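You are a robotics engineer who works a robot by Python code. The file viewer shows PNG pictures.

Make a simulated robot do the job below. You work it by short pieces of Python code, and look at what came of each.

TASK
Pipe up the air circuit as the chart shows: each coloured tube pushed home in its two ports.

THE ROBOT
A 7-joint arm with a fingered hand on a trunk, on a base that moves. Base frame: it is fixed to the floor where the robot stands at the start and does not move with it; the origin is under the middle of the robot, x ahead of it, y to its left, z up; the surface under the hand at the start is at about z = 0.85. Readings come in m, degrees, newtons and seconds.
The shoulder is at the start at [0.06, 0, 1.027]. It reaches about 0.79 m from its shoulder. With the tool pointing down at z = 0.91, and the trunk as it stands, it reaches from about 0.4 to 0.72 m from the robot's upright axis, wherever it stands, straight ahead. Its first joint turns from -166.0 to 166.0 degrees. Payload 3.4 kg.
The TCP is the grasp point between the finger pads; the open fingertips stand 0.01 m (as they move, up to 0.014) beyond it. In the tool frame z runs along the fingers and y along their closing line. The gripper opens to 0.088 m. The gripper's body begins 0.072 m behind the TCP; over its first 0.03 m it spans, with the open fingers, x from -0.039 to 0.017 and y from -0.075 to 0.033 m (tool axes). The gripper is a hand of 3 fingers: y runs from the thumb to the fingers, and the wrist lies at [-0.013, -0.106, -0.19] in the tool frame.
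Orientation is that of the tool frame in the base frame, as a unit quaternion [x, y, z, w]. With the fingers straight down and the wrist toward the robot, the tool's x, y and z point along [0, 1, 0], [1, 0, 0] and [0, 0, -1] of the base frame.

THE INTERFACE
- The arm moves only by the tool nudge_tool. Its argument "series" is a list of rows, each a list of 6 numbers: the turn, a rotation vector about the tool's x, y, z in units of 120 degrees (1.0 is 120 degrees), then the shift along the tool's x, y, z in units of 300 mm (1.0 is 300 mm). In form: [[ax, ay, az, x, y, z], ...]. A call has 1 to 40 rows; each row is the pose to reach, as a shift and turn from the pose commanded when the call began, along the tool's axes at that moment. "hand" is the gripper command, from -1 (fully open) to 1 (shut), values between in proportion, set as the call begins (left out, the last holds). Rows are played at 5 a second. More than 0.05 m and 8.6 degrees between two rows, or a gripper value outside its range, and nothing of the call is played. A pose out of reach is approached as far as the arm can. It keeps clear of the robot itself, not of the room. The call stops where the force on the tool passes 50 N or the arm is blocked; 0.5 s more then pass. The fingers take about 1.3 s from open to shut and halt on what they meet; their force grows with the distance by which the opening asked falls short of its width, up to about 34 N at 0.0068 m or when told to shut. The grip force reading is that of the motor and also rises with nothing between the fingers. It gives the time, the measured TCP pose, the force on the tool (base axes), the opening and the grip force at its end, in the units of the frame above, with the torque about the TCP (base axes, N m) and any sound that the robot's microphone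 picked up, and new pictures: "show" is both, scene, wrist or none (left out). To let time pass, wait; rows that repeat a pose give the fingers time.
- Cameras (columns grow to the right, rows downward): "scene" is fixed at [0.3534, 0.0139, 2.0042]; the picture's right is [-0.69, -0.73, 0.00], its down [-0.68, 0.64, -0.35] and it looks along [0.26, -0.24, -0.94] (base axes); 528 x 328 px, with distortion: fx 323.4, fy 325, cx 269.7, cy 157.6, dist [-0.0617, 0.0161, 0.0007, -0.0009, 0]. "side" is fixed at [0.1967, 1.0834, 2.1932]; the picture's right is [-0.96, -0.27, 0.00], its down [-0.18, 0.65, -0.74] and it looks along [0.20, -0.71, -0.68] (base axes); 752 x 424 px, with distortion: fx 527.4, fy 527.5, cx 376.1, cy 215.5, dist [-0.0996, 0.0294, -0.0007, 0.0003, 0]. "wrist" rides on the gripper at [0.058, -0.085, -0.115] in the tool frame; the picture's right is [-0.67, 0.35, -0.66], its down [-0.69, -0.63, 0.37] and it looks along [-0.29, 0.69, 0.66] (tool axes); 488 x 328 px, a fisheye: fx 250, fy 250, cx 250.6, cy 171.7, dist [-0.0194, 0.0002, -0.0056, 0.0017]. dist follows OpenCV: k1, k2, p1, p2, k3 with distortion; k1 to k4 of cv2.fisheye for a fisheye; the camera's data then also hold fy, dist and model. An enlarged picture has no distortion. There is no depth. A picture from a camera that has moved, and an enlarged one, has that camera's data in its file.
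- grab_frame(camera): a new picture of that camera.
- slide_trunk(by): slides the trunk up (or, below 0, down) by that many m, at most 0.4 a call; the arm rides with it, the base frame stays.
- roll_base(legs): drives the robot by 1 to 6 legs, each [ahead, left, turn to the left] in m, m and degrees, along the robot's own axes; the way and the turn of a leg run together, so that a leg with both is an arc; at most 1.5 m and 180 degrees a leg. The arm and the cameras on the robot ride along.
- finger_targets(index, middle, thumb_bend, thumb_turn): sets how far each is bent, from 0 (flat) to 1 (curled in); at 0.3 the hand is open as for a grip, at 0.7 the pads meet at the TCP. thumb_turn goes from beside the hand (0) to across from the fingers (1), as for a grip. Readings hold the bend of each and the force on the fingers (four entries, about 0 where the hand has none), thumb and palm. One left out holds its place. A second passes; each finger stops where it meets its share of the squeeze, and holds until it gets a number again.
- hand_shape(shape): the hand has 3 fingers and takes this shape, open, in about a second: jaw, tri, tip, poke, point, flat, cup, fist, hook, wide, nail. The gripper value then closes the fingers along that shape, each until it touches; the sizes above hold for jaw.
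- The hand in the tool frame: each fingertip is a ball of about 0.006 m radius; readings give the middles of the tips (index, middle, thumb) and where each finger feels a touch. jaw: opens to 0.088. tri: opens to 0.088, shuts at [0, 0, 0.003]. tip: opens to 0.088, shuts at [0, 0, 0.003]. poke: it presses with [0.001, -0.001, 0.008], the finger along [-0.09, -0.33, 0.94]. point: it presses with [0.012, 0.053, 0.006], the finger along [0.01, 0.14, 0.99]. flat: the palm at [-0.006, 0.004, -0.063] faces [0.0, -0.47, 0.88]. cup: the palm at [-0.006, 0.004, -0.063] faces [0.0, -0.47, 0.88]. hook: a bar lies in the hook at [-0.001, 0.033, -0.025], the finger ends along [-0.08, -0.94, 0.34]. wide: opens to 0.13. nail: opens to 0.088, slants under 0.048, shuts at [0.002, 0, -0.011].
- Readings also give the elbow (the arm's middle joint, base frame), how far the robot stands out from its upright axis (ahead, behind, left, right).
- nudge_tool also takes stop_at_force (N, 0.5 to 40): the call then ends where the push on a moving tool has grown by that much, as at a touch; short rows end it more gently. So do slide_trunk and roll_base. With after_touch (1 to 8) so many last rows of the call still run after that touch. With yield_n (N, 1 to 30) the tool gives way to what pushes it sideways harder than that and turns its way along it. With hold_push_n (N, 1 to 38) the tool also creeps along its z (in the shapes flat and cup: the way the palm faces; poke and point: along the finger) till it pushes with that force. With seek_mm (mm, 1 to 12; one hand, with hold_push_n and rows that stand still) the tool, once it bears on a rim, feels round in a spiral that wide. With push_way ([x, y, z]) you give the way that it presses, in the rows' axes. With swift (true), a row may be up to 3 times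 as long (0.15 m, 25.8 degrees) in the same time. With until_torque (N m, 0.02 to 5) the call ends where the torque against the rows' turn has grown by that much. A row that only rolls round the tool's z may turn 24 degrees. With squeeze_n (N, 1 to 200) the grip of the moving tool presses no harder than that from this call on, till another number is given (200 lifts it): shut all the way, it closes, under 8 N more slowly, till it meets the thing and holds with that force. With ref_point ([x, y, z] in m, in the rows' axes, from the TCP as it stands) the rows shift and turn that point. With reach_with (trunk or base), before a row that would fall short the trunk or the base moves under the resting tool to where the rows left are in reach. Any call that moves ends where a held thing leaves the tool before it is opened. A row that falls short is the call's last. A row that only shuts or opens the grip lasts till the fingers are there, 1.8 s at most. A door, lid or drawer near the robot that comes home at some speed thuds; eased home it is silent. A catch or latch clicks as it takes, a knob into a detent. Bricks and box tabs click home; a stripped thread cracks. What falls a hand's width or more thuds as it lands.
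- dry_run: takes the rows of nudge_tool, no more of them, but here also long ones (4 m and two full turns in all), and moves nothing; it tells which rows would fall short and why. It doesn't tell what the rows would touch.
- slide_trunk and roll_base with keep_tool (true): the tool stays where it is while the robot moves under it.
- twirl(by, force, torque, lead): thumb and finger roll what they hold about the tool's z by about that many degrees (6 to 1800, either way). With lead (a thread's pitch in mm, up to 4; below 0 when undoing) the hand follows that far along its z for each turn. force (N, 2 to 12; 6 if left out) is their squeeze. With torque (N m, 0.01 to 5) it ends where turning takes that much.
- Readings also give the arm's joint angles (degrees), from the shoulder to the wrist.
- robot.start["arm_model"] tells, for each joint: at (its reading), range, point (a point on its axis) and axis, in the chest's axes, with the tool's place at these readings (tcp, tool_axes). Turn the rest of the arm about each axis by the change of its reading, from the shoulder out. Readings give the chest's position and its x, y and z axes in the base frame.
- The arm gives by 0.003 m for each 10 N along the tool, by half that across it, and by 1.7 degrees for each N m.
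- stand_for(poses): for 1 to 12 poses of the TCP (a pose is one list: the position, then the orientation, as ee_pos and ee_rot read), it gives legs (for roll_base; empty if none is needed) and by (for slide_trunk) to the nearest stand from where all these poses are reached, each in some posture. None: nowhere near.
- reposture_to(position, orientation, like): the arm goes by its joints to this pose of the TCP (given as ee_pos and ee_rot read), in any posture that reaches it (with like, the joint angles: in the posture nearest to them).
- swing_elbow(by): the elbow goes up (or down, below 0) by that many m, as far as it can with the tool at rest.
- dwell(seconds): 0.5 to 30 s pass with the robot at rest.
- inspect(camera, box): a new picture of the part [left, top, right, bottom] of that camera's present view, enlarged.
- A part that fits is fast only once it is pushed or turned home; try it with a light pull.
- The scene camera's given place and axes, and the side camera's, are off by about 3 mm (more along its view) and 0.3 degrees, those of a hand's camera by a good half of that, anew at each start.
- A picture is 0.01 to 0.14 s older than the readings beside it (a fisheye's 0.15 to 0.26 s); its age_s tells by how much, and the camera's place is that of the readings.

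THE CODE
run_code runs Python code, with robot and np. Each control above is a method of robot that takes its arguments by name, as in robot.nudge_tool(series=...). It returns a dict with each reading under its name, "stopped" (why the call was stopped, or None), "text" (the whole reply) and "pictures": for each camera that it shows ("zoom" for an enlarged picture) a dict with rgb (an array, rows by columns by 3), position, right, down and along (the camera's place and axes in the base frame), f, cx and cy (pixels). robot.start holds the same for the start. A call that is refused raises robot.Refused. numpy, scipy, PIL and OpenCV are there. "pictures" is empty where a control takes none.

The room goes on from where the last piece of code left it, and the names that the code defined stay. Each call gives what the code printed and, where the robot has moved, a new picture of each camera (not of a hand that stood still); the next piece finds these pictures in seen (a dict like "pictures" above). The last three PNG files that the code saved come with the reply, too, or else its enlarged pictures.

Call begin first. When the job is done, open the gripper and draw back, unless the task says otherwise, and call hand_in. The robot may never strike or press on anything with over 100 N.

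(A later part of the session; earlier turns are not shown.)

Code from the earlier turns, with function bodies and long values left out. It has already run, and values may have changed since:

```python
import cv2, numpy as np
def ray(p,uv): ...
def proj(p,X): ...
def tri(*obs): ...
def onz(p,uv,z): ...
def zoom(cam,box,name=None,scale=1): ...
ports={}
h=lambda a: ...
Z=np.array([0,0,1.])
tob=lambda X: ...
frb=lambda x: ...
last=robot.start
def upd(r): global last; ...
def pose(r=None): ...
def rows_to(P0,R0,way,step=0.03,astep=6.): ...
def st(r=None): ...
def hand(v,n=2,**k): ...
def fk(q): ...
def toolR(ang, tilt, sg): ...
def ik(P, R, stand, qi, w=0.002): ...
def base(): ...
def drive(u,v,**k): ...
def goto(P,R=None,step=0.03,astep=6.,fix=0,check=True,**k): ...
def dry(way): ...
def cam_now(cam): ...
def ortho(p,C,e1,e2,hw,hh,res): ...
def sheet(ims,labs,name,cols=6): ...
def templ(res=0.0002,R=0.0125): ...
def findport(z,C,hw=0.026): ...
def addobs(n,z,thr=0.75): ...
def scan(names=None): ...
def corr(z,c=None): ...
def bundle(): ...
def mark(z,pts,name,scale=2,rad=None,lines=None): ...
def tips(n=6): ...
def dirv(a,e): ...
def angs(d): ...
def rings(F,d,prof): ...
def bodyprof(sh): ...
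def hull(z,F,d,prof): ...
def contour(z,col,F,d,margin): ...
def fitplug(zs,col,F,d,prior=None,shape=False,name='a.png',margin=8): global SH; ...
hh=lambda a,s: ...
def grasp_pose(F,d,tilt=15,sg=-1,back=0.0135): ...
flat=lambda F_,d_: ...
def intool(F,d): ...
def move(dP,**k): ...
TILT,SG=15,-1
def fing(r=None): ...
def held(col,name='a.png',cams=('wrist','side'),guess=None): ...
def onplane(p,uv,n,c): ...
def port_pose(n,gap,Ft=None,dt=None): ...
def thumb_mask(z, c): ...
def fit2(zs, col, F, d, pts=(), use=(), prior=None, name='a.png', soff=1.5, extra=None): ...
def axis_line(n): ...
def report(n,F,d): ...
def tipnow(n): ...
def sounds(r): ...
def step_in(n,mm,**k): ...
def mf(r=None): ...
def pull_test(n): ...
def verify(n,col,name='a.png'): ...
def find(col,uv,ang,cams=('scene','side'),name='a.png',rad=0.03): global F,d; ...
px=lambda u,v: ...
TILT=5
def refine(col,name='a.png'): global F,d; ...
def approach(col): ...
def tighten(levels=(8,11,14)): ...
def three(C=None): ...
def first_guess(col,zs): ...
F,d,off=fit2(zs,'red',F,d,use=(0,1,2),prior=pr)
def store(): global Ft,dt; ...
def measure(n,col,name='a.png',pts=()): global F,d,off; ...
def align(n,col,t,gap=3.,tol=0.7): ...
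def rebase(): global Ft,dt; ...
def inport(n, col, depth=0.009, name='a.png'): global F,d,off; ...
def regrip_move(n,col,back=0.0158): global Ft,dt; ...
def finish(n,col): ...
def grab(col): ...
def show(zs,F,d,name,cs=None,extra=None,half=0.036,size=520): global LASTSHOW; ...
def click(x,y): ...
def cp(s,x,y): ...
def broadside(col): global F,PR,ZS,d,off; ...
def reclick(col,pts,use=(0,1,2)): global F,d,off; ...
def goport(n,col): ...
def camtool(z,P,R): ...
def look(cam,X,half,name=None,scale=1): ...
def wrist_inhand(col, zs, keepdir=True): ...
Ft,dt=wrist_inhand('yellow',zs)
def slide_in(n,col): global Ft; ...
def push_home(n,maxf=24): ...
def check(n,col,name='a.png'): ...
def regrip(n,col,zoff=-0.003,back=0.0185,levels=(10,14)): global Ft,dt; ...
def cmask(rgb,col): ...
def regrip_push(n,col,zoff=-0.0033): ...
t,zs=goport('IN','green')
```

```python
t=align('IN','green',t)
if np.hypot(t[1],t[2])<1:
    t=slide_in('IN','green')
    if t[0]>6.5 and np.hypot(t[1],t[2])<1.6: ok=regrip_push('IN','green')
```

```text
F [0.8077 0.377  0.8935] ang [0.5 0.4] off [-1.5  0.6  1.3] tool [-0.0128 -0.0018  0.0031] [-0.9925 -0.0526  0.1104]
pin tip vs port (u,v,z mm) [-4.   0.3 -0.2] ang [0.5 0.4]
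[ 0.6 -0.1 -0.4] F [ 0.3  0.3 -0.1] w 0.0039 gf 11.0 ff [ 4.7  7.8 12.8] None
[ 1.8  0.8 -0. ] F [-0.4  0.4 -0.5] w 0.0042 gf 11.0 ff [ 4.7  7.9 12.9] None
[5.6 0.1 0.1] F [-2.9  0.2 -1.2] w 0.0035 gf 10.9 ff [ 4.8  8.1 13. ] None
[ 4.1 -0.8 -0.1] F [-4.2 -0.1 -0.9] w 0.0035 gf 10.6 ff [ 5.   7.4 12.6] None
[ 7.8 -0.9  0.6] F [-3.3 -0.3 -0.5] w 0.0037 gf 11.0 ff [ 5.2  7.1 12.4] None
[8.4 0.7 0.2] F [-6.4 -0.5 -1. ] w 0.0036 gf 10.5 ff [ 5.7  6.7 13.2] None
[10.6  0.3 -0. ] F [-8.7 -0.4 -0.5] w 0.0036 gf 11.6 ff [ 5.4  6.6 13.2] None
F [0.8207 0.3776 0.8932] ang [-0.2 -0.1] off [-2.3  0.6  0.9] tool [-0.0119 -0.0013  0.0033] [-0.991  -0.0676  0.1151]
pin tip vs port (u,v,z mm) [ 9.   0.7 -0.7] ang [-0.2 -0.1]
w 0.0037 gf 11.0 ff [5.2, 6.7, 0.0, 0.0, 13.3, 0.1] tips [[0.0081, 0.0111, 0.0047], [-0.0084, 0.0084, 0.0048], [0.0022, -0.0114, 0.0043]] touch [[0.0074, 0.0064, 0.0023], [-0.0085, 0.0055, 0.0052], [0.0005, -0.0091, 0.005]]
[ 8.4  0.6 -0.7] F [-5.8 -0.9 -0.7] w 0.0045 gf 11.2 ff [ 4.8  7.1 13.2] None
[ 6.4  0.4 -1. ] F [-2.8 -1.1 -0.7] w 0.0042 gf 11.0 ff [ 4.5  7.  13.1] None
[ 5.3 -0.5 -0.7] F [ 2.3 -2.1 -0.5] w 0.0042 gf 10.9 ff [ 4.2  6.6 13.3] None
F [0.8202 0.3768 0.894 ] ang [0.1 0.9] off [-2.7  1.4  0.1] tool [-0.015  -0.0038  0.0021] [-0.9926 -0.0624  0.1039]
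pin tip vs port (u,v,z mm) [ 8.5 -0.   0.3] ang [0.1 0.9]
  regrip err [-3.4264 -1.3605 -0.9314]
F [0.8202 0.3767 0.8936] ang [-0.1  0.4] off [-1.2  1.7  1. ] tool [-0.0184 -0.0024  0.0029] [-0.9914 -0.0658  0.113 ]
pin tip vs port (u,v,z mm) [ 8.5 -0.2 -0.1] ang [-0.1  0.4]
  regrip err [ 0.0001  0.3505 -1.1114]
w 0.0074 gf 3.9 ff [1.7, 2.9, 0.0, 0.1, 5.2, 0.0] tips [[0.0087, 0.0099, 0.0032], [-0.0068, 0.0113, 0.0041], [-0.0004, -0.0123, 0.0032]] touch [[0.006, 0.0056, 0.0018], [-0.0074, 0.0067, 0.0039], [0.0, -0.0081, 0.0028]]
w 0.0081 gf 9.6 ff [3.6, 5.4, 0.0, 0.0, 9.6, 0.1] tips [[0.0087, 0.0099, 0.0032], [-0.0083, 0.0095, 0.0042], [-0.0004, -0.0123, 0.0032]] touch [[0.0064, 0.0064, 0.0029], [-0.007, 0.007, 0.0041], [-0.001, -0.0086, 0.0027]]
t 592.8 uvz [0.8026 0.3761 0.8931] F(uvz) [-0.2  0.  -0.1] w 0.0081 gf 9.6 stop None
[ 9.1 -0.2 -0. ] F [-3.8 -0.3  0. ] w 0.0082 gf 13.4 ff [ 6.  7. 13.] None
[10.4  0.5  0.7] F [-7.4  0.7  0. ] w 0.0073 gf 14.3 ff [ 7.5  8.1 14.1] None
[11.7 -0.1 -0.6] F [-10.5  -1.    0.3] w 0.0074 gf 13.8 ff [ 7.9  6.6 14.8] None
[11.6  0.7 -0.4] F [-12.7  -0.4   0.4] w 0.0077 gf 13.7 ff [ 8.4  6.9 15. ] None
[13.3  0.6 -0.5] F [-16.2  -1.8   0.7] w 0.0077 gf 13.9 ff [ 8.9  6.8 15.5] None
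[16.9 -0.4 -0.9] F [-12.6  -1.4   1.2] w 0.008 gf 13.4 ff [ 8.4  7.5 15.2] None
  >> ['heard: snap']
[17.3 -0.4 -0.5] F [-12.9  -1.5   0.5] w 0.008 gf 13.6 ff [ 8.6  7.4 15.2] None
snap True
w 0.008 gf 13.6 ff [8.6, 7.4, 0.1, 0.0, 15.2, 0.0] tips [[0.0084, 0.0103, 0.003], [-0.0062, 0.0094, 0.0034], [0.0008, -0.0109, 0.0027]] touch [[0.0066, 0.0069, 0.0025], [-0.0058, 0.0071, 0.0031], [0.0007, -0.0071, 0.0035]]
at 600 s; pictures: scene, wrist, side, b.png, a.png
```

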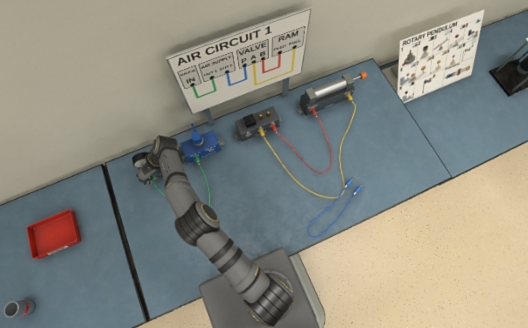

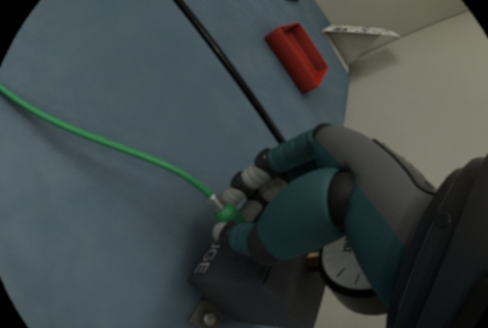

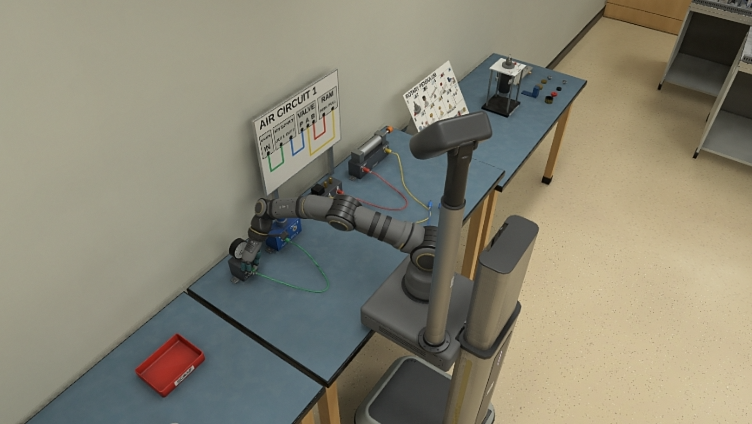

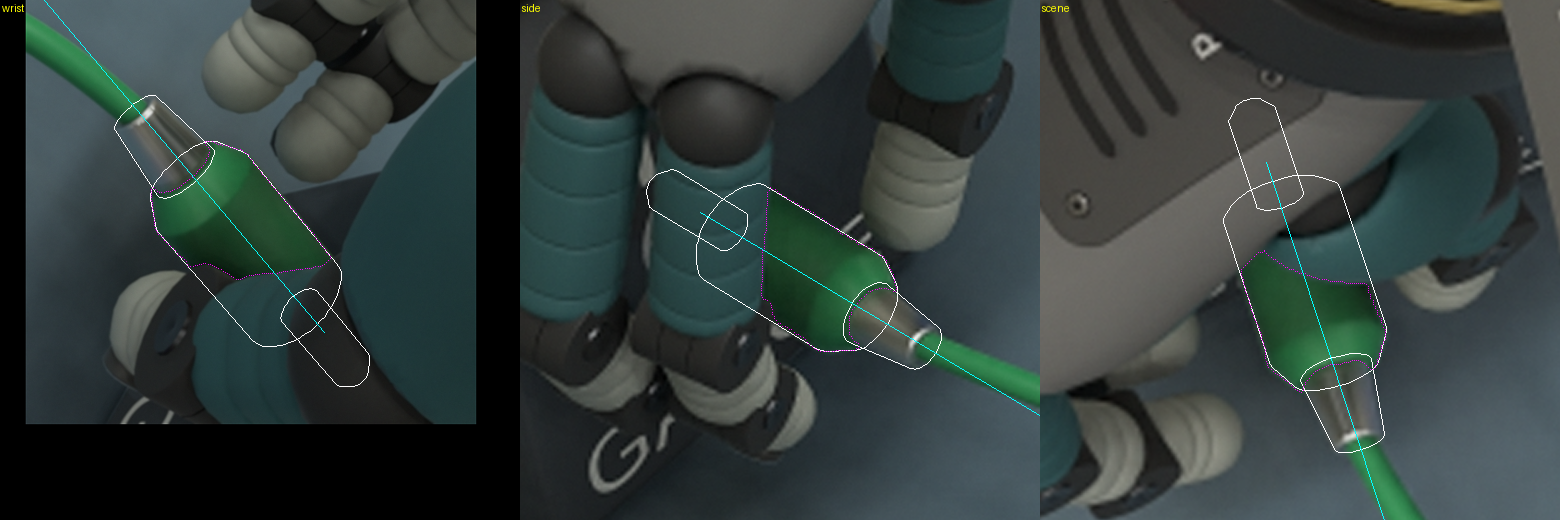

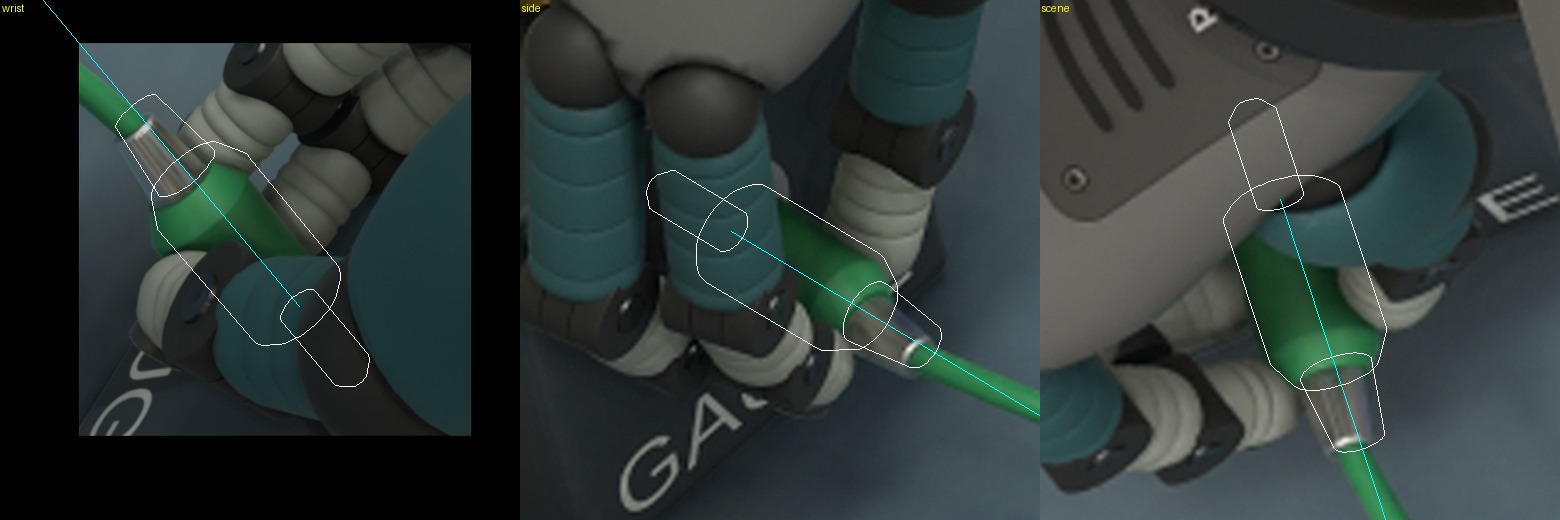

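```python
zs=finish('IN','green')
goto(frb([0.66,0.22,1.02]),toolR(-20,TILT,SG),step=0.02)
drive(0.16,0.1);drive(0.07,-0.08);upd(robot.dwell(seconds=0.5))
check('IN','green','c.png')
print(px(357,190))
find('blue',px(357,190),-66,name='b.png')
Pg,Rg=grasp_pose(F,d,TILT,SG)
print(dry([(Pg+Z*0.1,Rg),(Pg,Rg)]))
```

```text
[16.6 -0.4 -0.7] F [-8.4 -2.3  0.8] w 0.008 gf 14.4 ff [ 7.8  7.1 15.4] None
[15.3  0.4 -0.4] F [-4.4 -1.2  1. ] w 0.008 gf 14.1 ff [ 7.2  7.5 15.2] None
[14.9 -0.8 -0.6] F [-2.5 -0.8  0.8] w 0.008 gf 13.9 ff [ 6.8  8.4 14.9] None
[14.5 -0.5 -0.5] F [-1.3 -1.3  1. ] w 0.0072 gf 14.5 ff [ 6.9  7.3 15.6] None
[14.  -0.5 -0.6] F [ 1.4 -1.9 -0.2] w 0.0073 gf 14.5 ff [ 6.   6.7 15.3] None
[13.8 -0.6 -0.6] F [ 3.  -1.1 -0. ] w 0.0074 gf 14.1 ff [ 6.   7.1 14.8] None
[13.9 -0.6 -0.4] F [ 3.5 -0.9  0.4] w 0.0061 gf 14.2 ff [ 6.4  7.  15. ] None
t 608.4 uvz [0.8086 0.3771 0.8921] F(uvz) [0.1 0.1 0.2] w 0.0263 gf 0.1 stop None
t 613.3 uvz [0.7642 0.3771 0.9544] F(uvz) [ 0.4 -0.4  0.5] w 0.0279 gf 0.0 stop None
base [0.1603 0.1013 0.09  ] None
base [ 0.0653 -0.0758 -0.11  ] None
IN body front vs face (mm) [-0.4  0.  -0.1] [0.1 0.5]
[ 0.4769 -0.2872]
blue at [ 0.4821 -0.3008  0.8601] ang [-65.9  -0. ]
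every row is in reach
fingertips at the last pose, as now bent (base frame): [[0.373, -0.419, 0.859], [0.374, -0.433, 0.86], [0.333, -0.43, 0.859]]
at 620 s; pictures: scene, wrist, side, a.png, c.png, b.png
```

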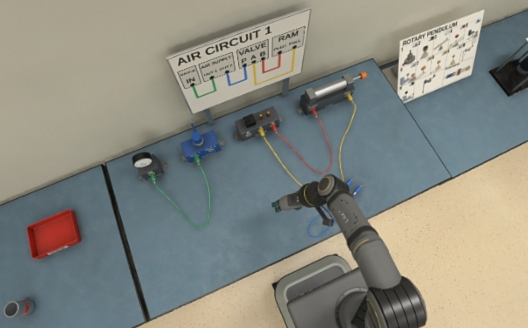

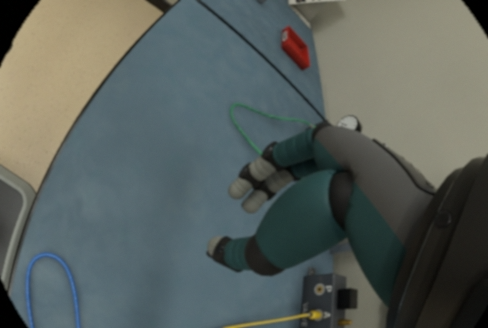

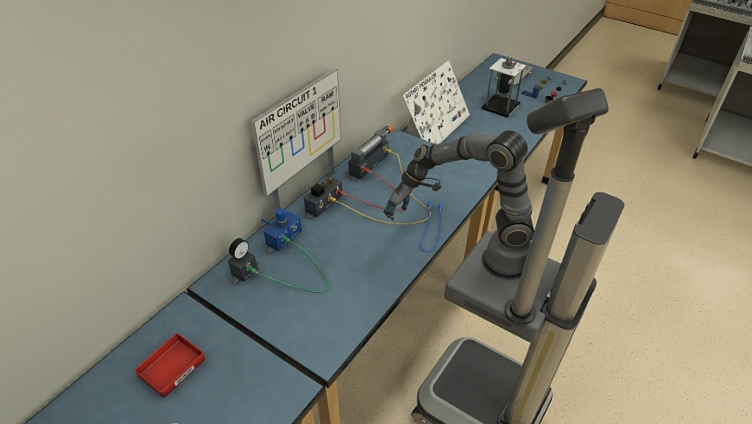

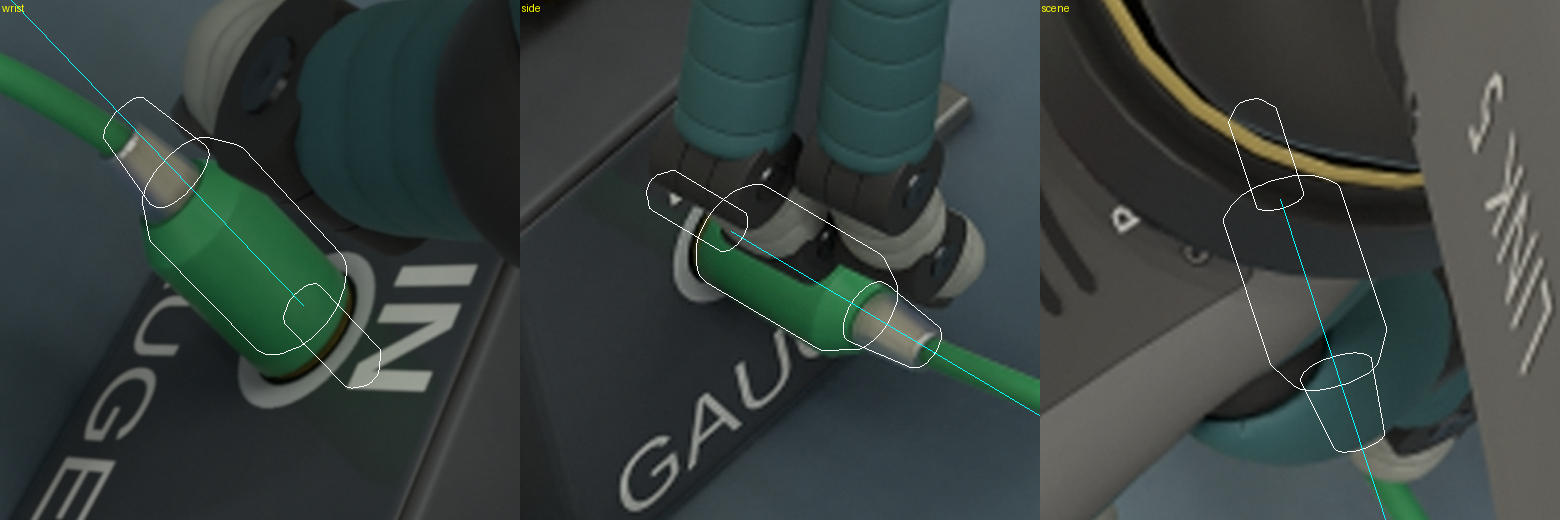

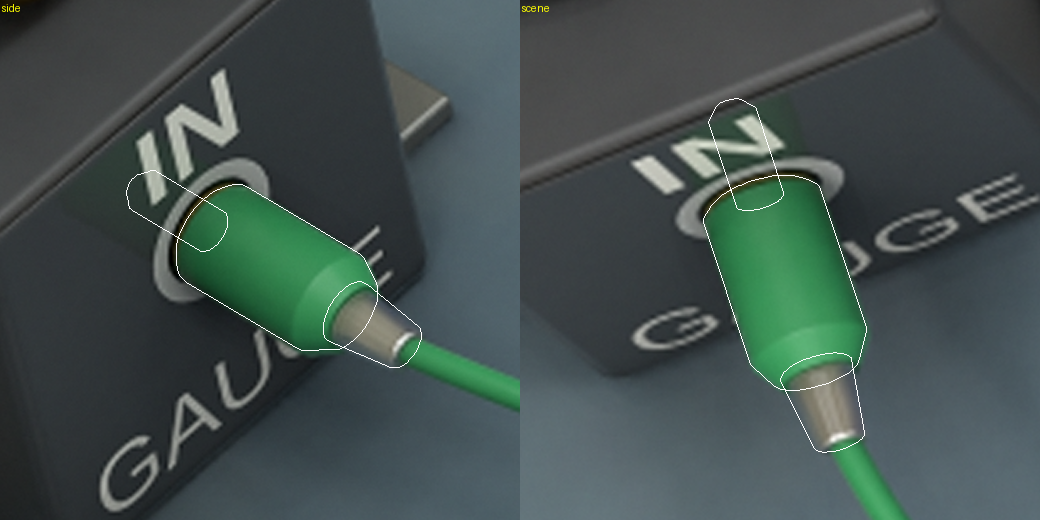

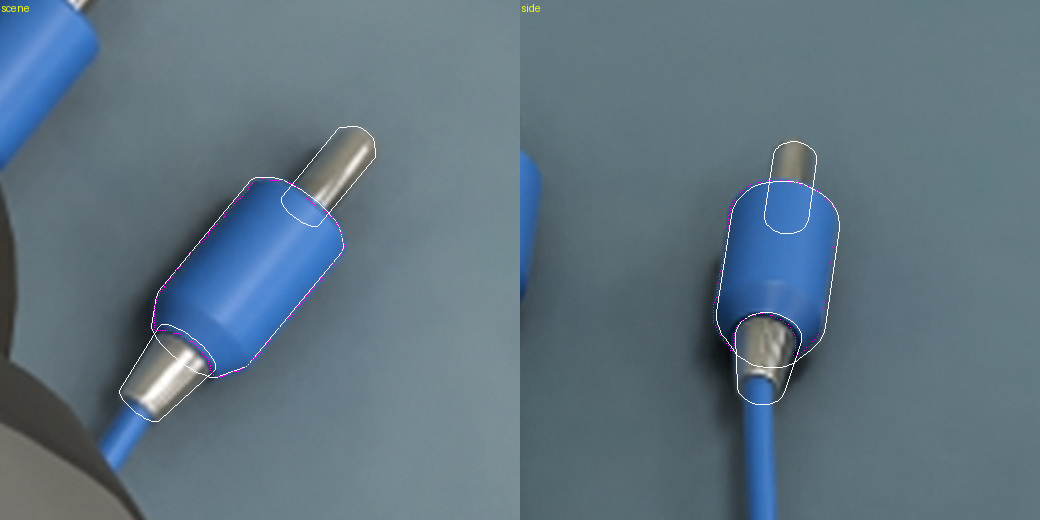

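```python
goto(Pg+Z*0.1,Rg,step=0.025,astep=5)
approach('blue')
```

```text
!! goto: stopped None err 0.0059 0.3 [-0.3, 25.6, -50.2, 118.6, -105.2, -53.7, 56.8]
plug [ 0.4837 -0.3003  0.86  ] [-65.9  -0. ] err tool mm [ 2.2  1.1 27.4] rot [-0.3  0.3 -0. ]
plug [ 0.4834 -0.301   0.8601] [-65.7  -0. ] err tool mm [-1.5  0.7  3.8] rot [-0.3 -0.4  0.2]
plug [ 0.4837 -0.3009  0.8602] [-65.8  -0. ] err tool mm [-0.5  1.3  4. ] rot [-0.3 -0.4  0.1]
plug [ 0.4831 -0.3026  0.8601] [-65.9  -0. ] err tool mm [ 1.1 -0.5  2.9] rot [-0.3 -0.4  0. ]
plug [ 0.4831 -0.3026  0.8601] [-66.1  -0. ] err tool mm [ 1.  -0.4  2.9] rot [-0.3 -0.4 -0.2]
t 630.7 uvz [ 0.4782 -0.2904  0.8661] F(uvz) [-0.6 -0.9 -0.6] w 0.0284 gf 0.1 stop None
[8.3, 43.3, -40.6, 116.1, -86.6, -54.5, 40.6]
at 631 s; pictures: scene, wrist, side, a.png
```

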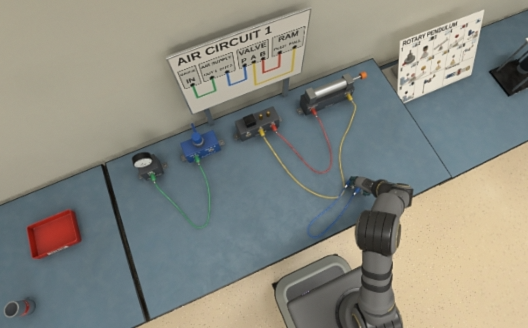

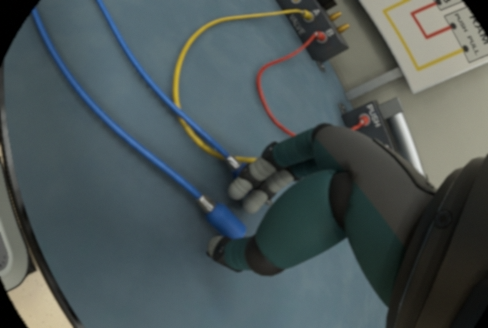

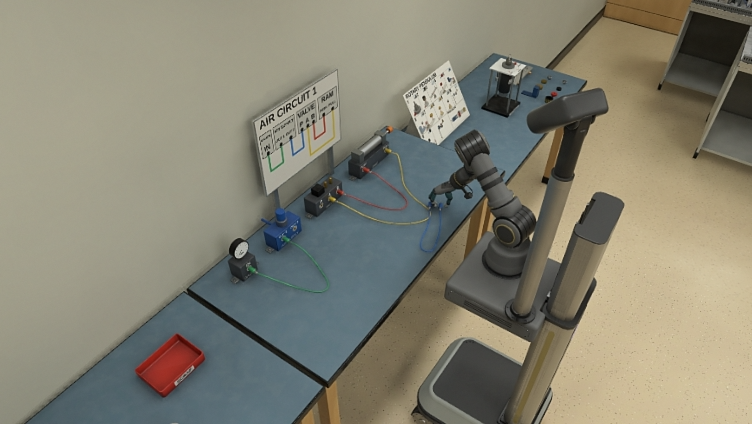

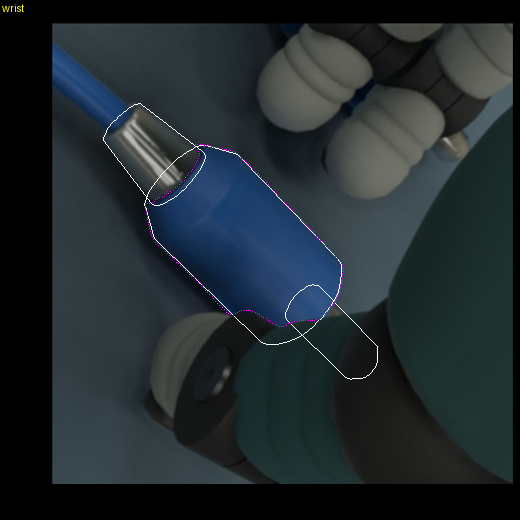

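```python
move(-d*0.001)
grab('blue')
```

```text
t 633.5 uvz [ 0.4784 -0.2874  0.8614] F(uvz) [ 0.5 -0.3  5.7] w 0.0229 gf 0.2 stop None
[5.6, 0.1, 0.0, 0.0, 0.0, 0.0]
plug [ 0.4839 -0.3     0.8601] [-65.7  -0. ] err tool mm [ 0.  -0.2 -1.7] rot [ 0.3 -0.1  0.4]
t 635.7 uvz [ 0.4779 -0.2871  0.8615] F(uvz) [1.3 0.9 3.9] w 0.0086 gf 4.4 stop None
t 637.9 uvz [ 0.4765 -0.2871  0.8728] F(uvz) [ 0.3 -0.2  0.6] w 0.0093 gf 5.1 stop None
w 0.0093 gf 5.1 ff [3.0, 2.8, 0.1, 0.1, 5.9, 0.0] tips [[0.0074, 0.0098, 0.0043], [-0.0071, 0.0095, 0.0041], [0.0003, -0.0148, 0.0025]] touch [[0.008, 0.0066, 0.0038], [-0.0072, 0.0056, 0.0036], [0.0004, -0.0091, 0.0029]]
at 638 s; pictures: scene, wrist, side, b.png, a.png
```

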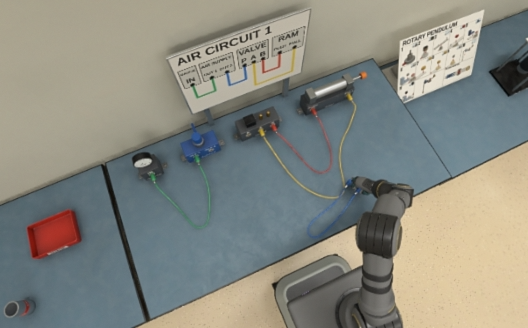

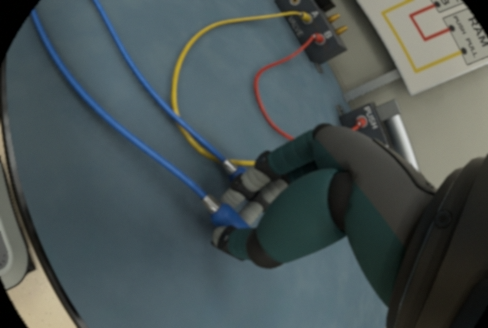

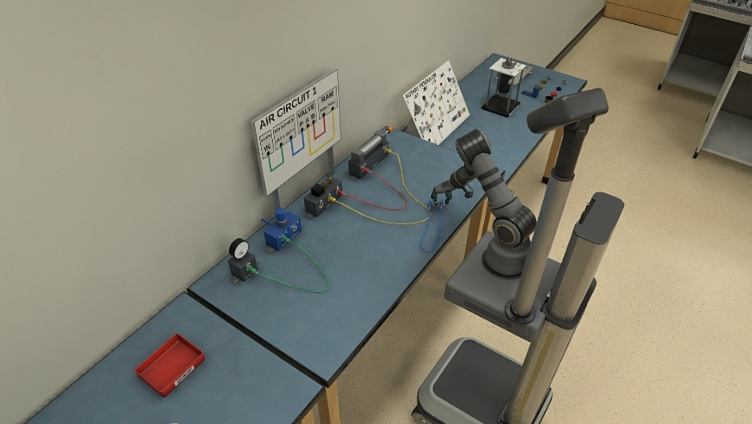

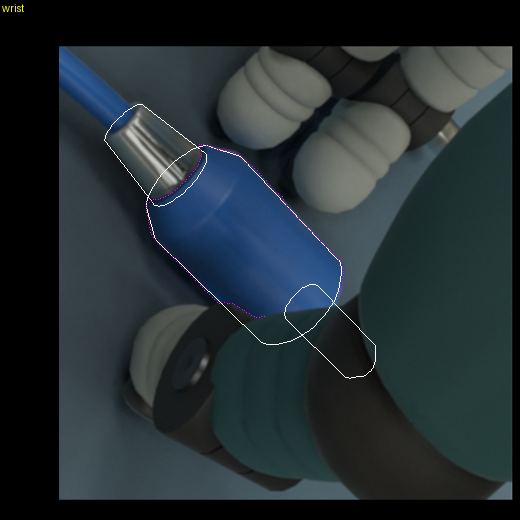

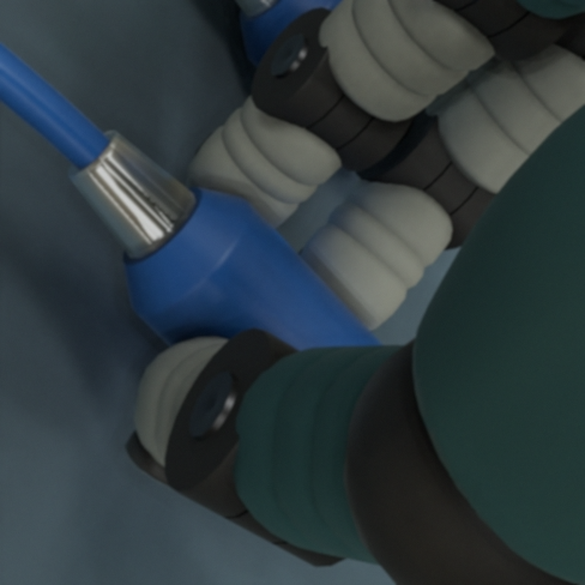

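```python
tighten((8,11))
move(Z*0.05,step=0.01)
goto(frb([0.59,-0.21,0.96]),toolR(-40,TILT,SG),step=0.012,astep=4)
goto(frb([0.64,-0.06,0.96]),toolR(0,TILT,SG),step=0.012,astep=4)
goto(frb([0.61,0.10,0.95]),toolR(35,TILT,SG),step=0.012,astep=4);st();fing();print(last['joint angles'])
z1=corr(look('side',frb([0.5,-0.05,0.87]),90,'c.png',1.5))
```

```text
w 0.0078 gf 11.0 ff [5.3, 5.3, 0.1, 0.0, 10.7, 0.0] tips [[0.0084, 0.009, 0.004], [-0.0067, 0.0083, 0.0033], [-0.0003, -0.0129, 0.0032]] touch [[0.0078, 0.0062, 0.0038], [-0.0069, 0.0062, 0.0026], [0.0, -0.0093, 0.0027]]
t 651.3 uvz [0.6089 0.1007 0.9498] F(uvz) [ 0.2  0.5 -0.6] w 0.0079 gf 11.5 stop None
w 0.0079 gf 11.5 ff [5.5, 6.4, 0.0, 0.0, 11.7, 0.1] tips [[0.0071, 0.0099, 0.0035], [-0.0075, 0.0093, 0.0043], [-0.0002, -0.0122, 0.0022]] touch [[0.0082, 0.0059, 0.0036], [-0.0074, 0.0057, 0.0042], [-0.0006, -0.0088, 0.0032]]
[-20.5, 61.9, -24.7, 50.8, -124.9, -90.8, 48.4]
at 651 s; pictures: scene, wrist, side, c.png
```

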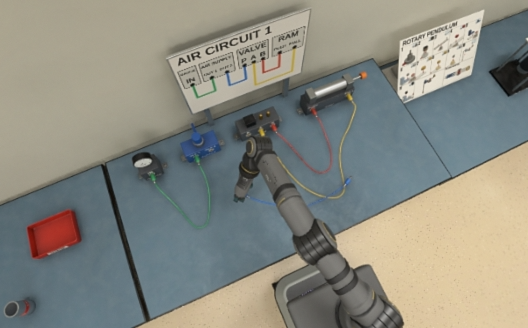

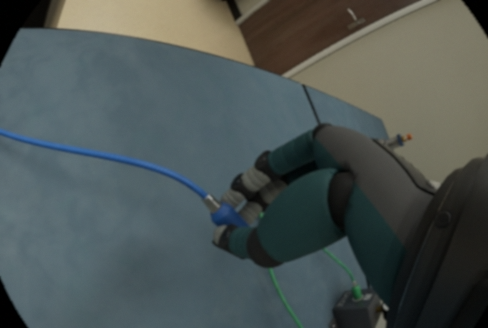

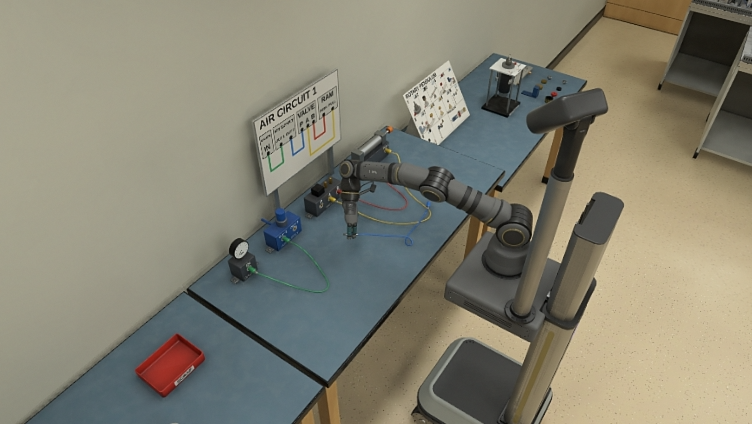

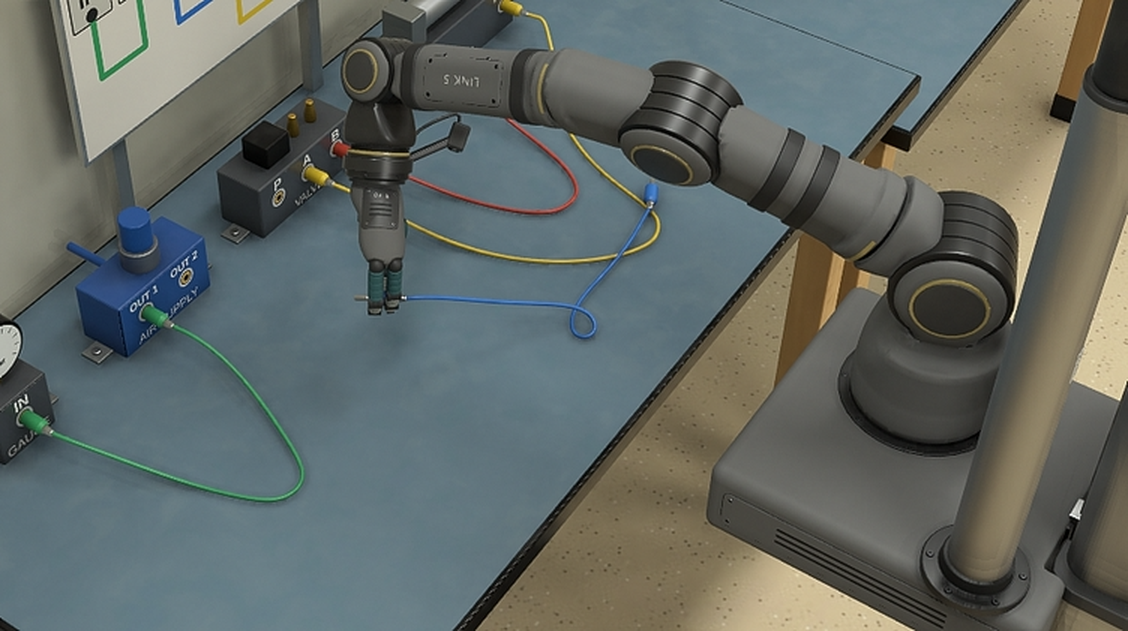

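```python
goto(frb([0.58,0.04,1.06]),toolR(25,TILT,SG),step=0.012,astep=4);upd(robot.dwell(seconds=1));fing()
z1=corr(look('side',frb([0.5,-0.05,0.92]),70,'b.png',1.3))
goto(frb([0.56,0.04,1.16]),toolR(25,TILT,SG),step=0.012,astep=4);upd(robot.dwell(seconds=1));st();fing()
z1=corr(look('side',frb([0.5,-0.05,0.98]),70,'c.png',1.3))
```

```text
w 0.0079 gf 11.5 ff [4.7, 6.5, 0.1, 0.1, 11.1, 0.0] tips [[0.0071, 0.0099, 0.0035], [-0.007, 0.01, 0.0046], [-0.0002, -0.0122, 0.0022]] touch [[0.0076, 0.006, 0.0044], [-0.0073, 0.0061, 0.0037], [-0.0002, -0.0089, 0.0031]]
t 658.6 uvz [0.5591 0.0418 1.1583] F(uvz) [-0.4 -1.   0.6] w 0.008 gf 11.1 stop None
w 0.008 gf 11.1 ff [4.8, 6.0, 0.0, 0.0, 10.9, 0.1] tips [[0.0071, 0.0099, 0.0035], [-0.0068, 0.0092, 0.0043], [-0.0002, -0.0122, 0.0022]] touch [[0.0079, 0.0058, 0.0034], [-0.0071, 0.0063, 0.004], [0.0001, -0.0088, 0.0029]]
at 659 s; pictures: scene, wrist, side, b.png, c.png
```

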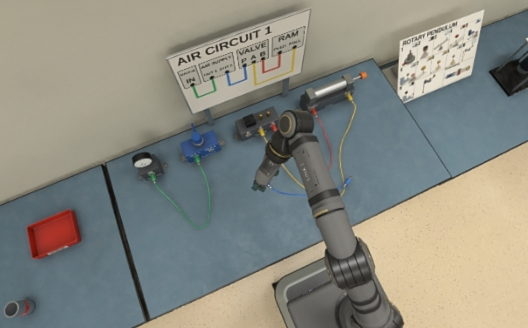

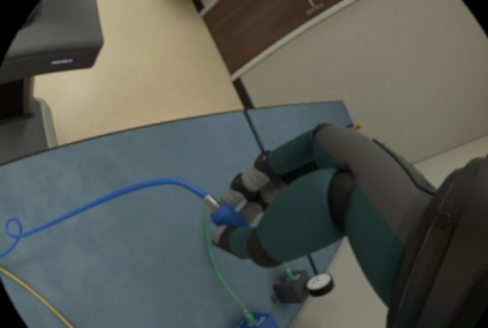

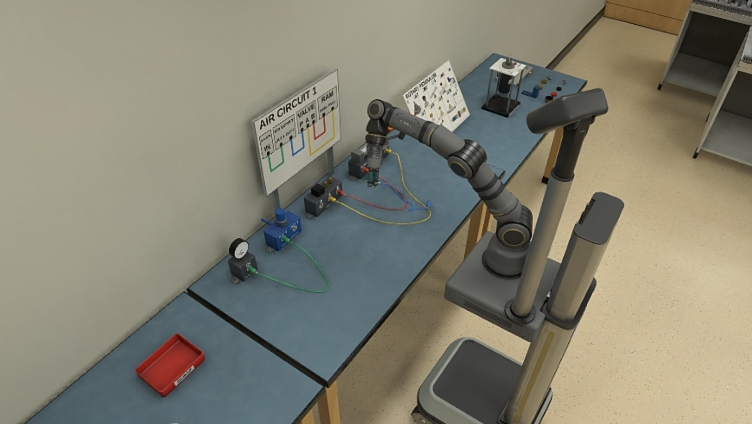

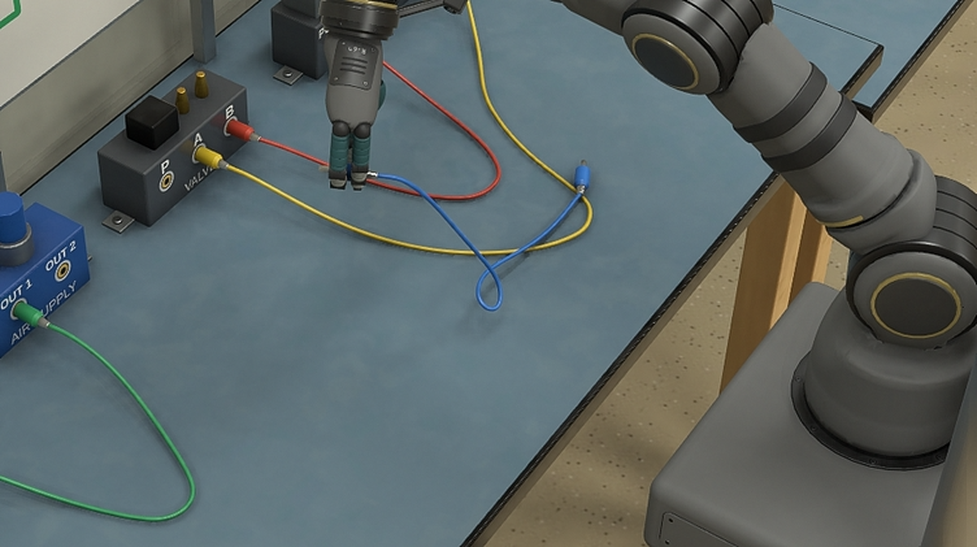

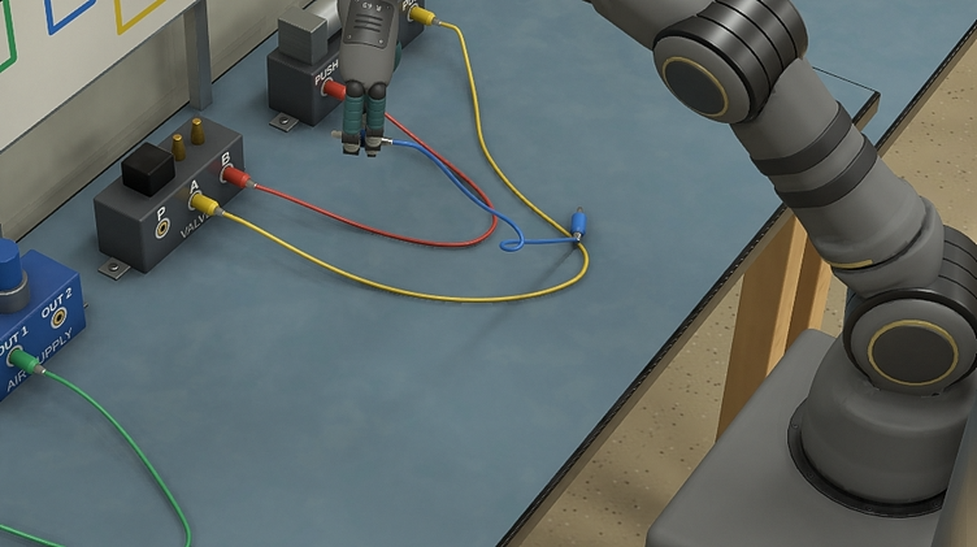

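```python
goto(frb([0.56,0.04,1.23]),toolR(25,TILT,SG),step=0.008,astep=4);upd(robot.dwell(seconds=1));fing()
z1=corr(look('side',frb([0.5,-0.1,1.0]),60,'b.png',1.3))
goto(frb([0.56,0.06,1.29]),toolR(25,TILT,SG),step=0.008,astep=4);upd(robot.dwell(seconds=1));st();fing()
z1=corr(look('side',frb([0.5,-0.08,1.02]),60,'c.png',1.3))
```

```text
w 0.008 gf 11.1 ff [4.9, 5.9, 0.0, 0.0, 10.9, 0.0] tips [[0.0071, 0.0099, 0.0035], [-0.0068, 0.0092, 0.0043], [-0.0002, -0.0122, 0.0022]] touch [[0.0081, 0.0054, 0.0043], [-0.0065, 0.0059, 0.0041], [0.0001, -0.0092, 0.0035]]
!! goto: stopped None err 0.0403 0.5 [4.6, 44.8, 31.5, 21.8, -162.5, -116.2, 89.8]
t 664.5 uvz [0.5599 0.0461 1.2523] F(uvz) [-0.6 -0.6 -0.6] w 0.008 gf 11.0 stop None
w 0.008 gf 11.0 ff [4.6, 5.9, 0.0, 0.0, 10.4, 0.1] tips [[0.0071, 0.0099, 0.0035], [-0.0068, 0.0092, 0.0043], [-0.0002, -0.0122, 0.0022]] touch [[0.0079, 0.0054, 0.0042], [-0.0066, 0.0062, 0.0046], [-0.0005, -0.0092, 0.0029]]
at 665 s; pictures: scene, wrist, side, b.png, c.png
```

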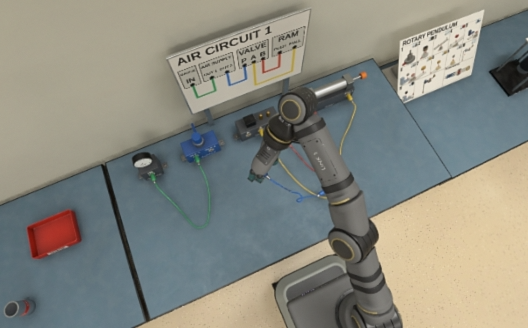

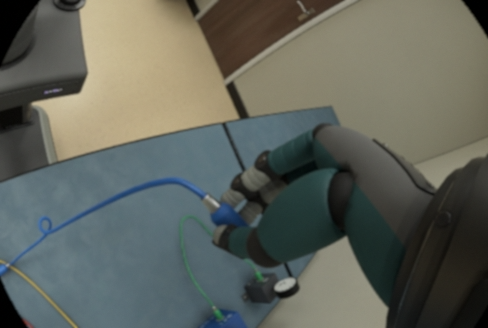

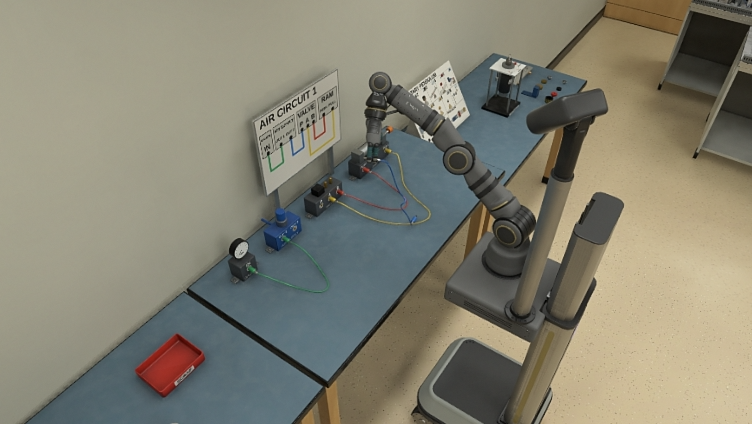

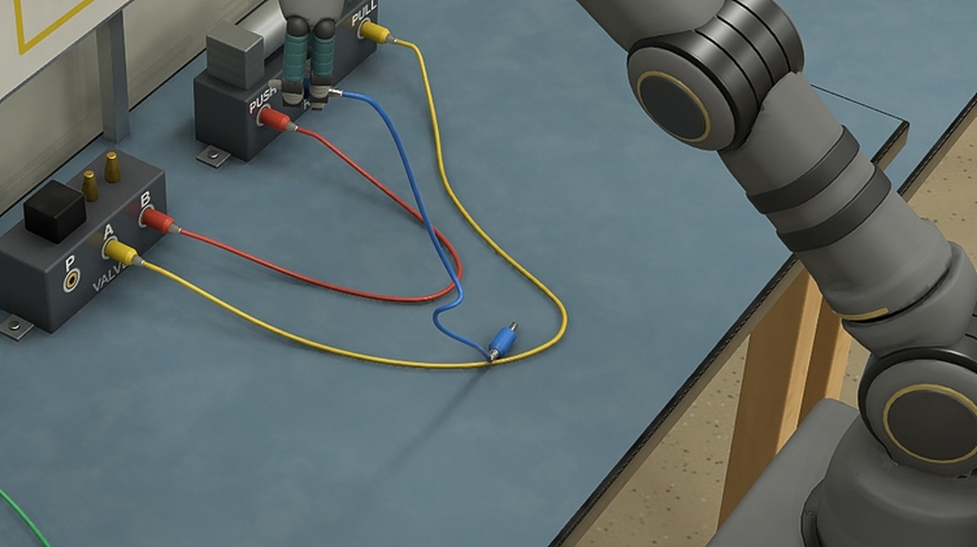

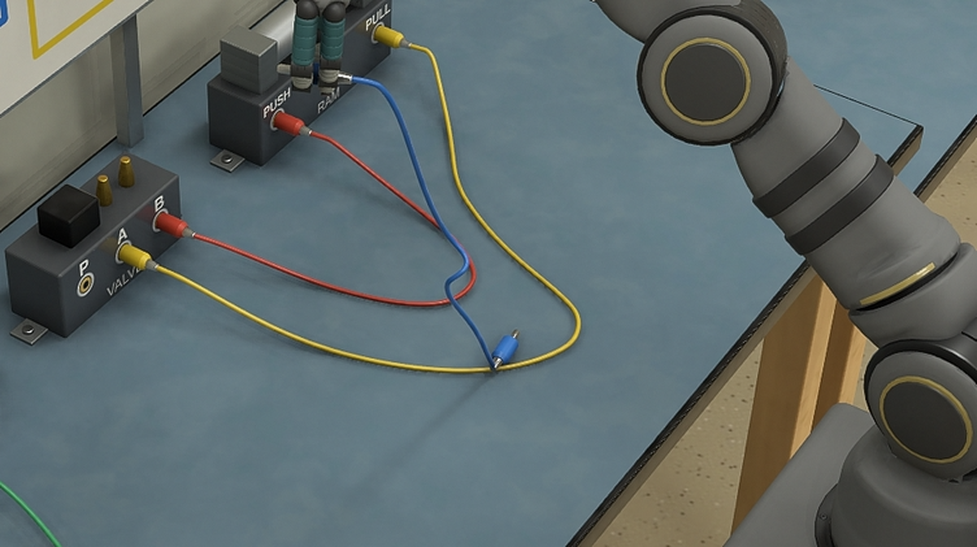

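```python
goto(frb([0.55,0.04,1.24]),toolR(15,TILT,SG),step=0.008,astep=4)
drive(0.17,-0.06,keep_tool=True)
Rr=toolR(10,TILT,SG)
print(dry([(frb([0.54,-0.02,1.30]),Rr),(frb([0.54,-0.02,1.35]),Rr)]))
goto(frb([0.54,-0.02,1.30]),Rr,step=0.008,astep=4);upd(robot.dwell(seconds=1));fing();print(last['joint angles'])
z1=corr(look('side',frb([0.5,-0.1,1.0]),60,'b.png',1.3))
```

```text
base [ 0.1735 -0.0558 -0.11  ] None
every row is in reach
fingertips at the last pose, as now bent (base frame): [[0.499, -0.188, 1.344], [0.512, -0.191, 1.345], [0.502, -0.211, 1.345]]
w 0.0073 gf 11.0 ff [5.6, 5.6, 0.1, 0.1, 11.2, 0.1] tips [[0.0079, 0.01, 0.0041], [-0.0079, 0.0093, 0.0048], [0.0002, -0.013, 0.0027]] touch [[0.0074, 0.005, 0.0039], [-0.008, 0.0051, 0.0043], [-0.0004, -0.0087, 0.0029]]
[33.0, 1.4, 22.2, 73.7, -141.7, -110.5, 79.4]
at 672 s; pictures: scene, wrist, side, b.png
```

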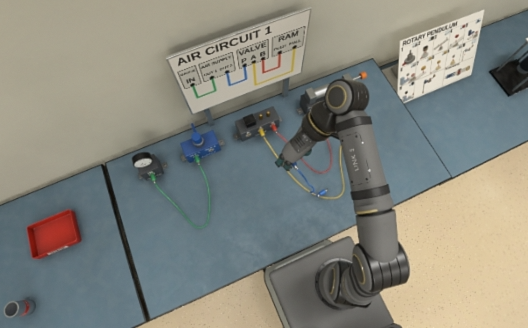

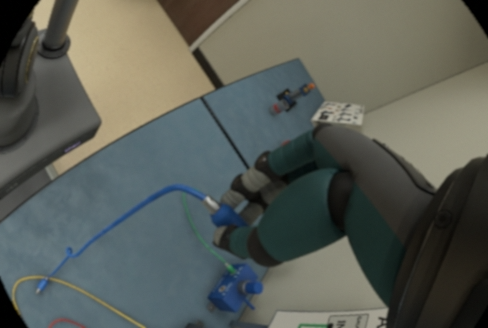

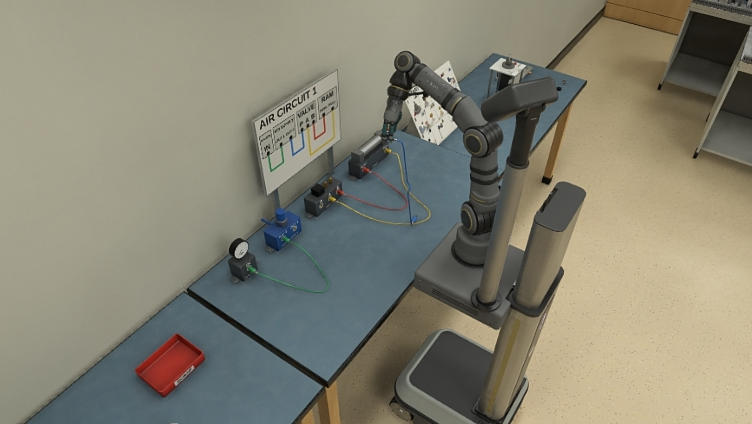

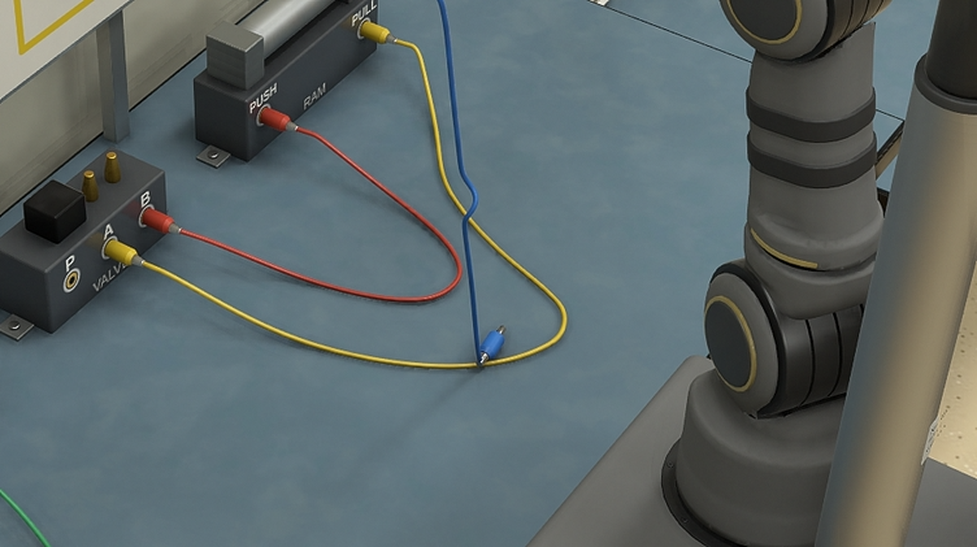

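```python
goto(frb([0.54,-0.03,1.355]),Rr,step=0.005,astep=4);upd(robot.dwell(seconds=1));fing()
z1=corr(look('side',frb([0.5,-0.1,0.95]),45,'a.png',1.2))
goto(frb([0.55,0.04,1.36]),Rr,step=0.006,astep=4);upd(robot.dwell(seconds=2));st();fing();print(last['joint angles'])
z1=corr(look('side',frb([0.5,-0.03,1.05]),70,'b.png',1.3))
z2=corr(look('scene',frb([0.5,-0.03,0.9]),45,'c.png',1.5))
```

```text
w 0.0073 gf 11.3 ff [5.6, 5.3, 0.0, 0.1, 11.0, 0.0] tips [[0.0079, 0.01, 0.0041], [-0.0079, 0.0093, 0.0048], [0.0002, -0.013, 0.0027]] touch [[0.0078, 0.0063, 0.0036], [-0.008, 0.0061, 0.0048], [0.0005, -0.0084, 0.0028]]
t 682.2 uvz [0.5526 0.0407 1.3611] F(uvz) [-0.   0.4 -0.2] w 0.0079 gf 11.3 stop None
w 0.0079 gf 11.3 ff [5.8, 5.4, 0.1, 0.0, 11.2, 0.0] tips [[0.0079, 0.01, 0.0041], [-0.0069, 0.0102, 0.0043], [0.0009, -0.0123, 0.001]] touch [[0.0074, 0.0059, 0.0034], [-0.0072, 0.0072, 0.0044], [0.0005, -0.0077, 0.0022]]
[39.8, 18.5, 62.5, 47.2, -159.1, -111.6, 107.7]
at 683 s; pictures: scene, wrist, side, a.png, b.png, c.png
```

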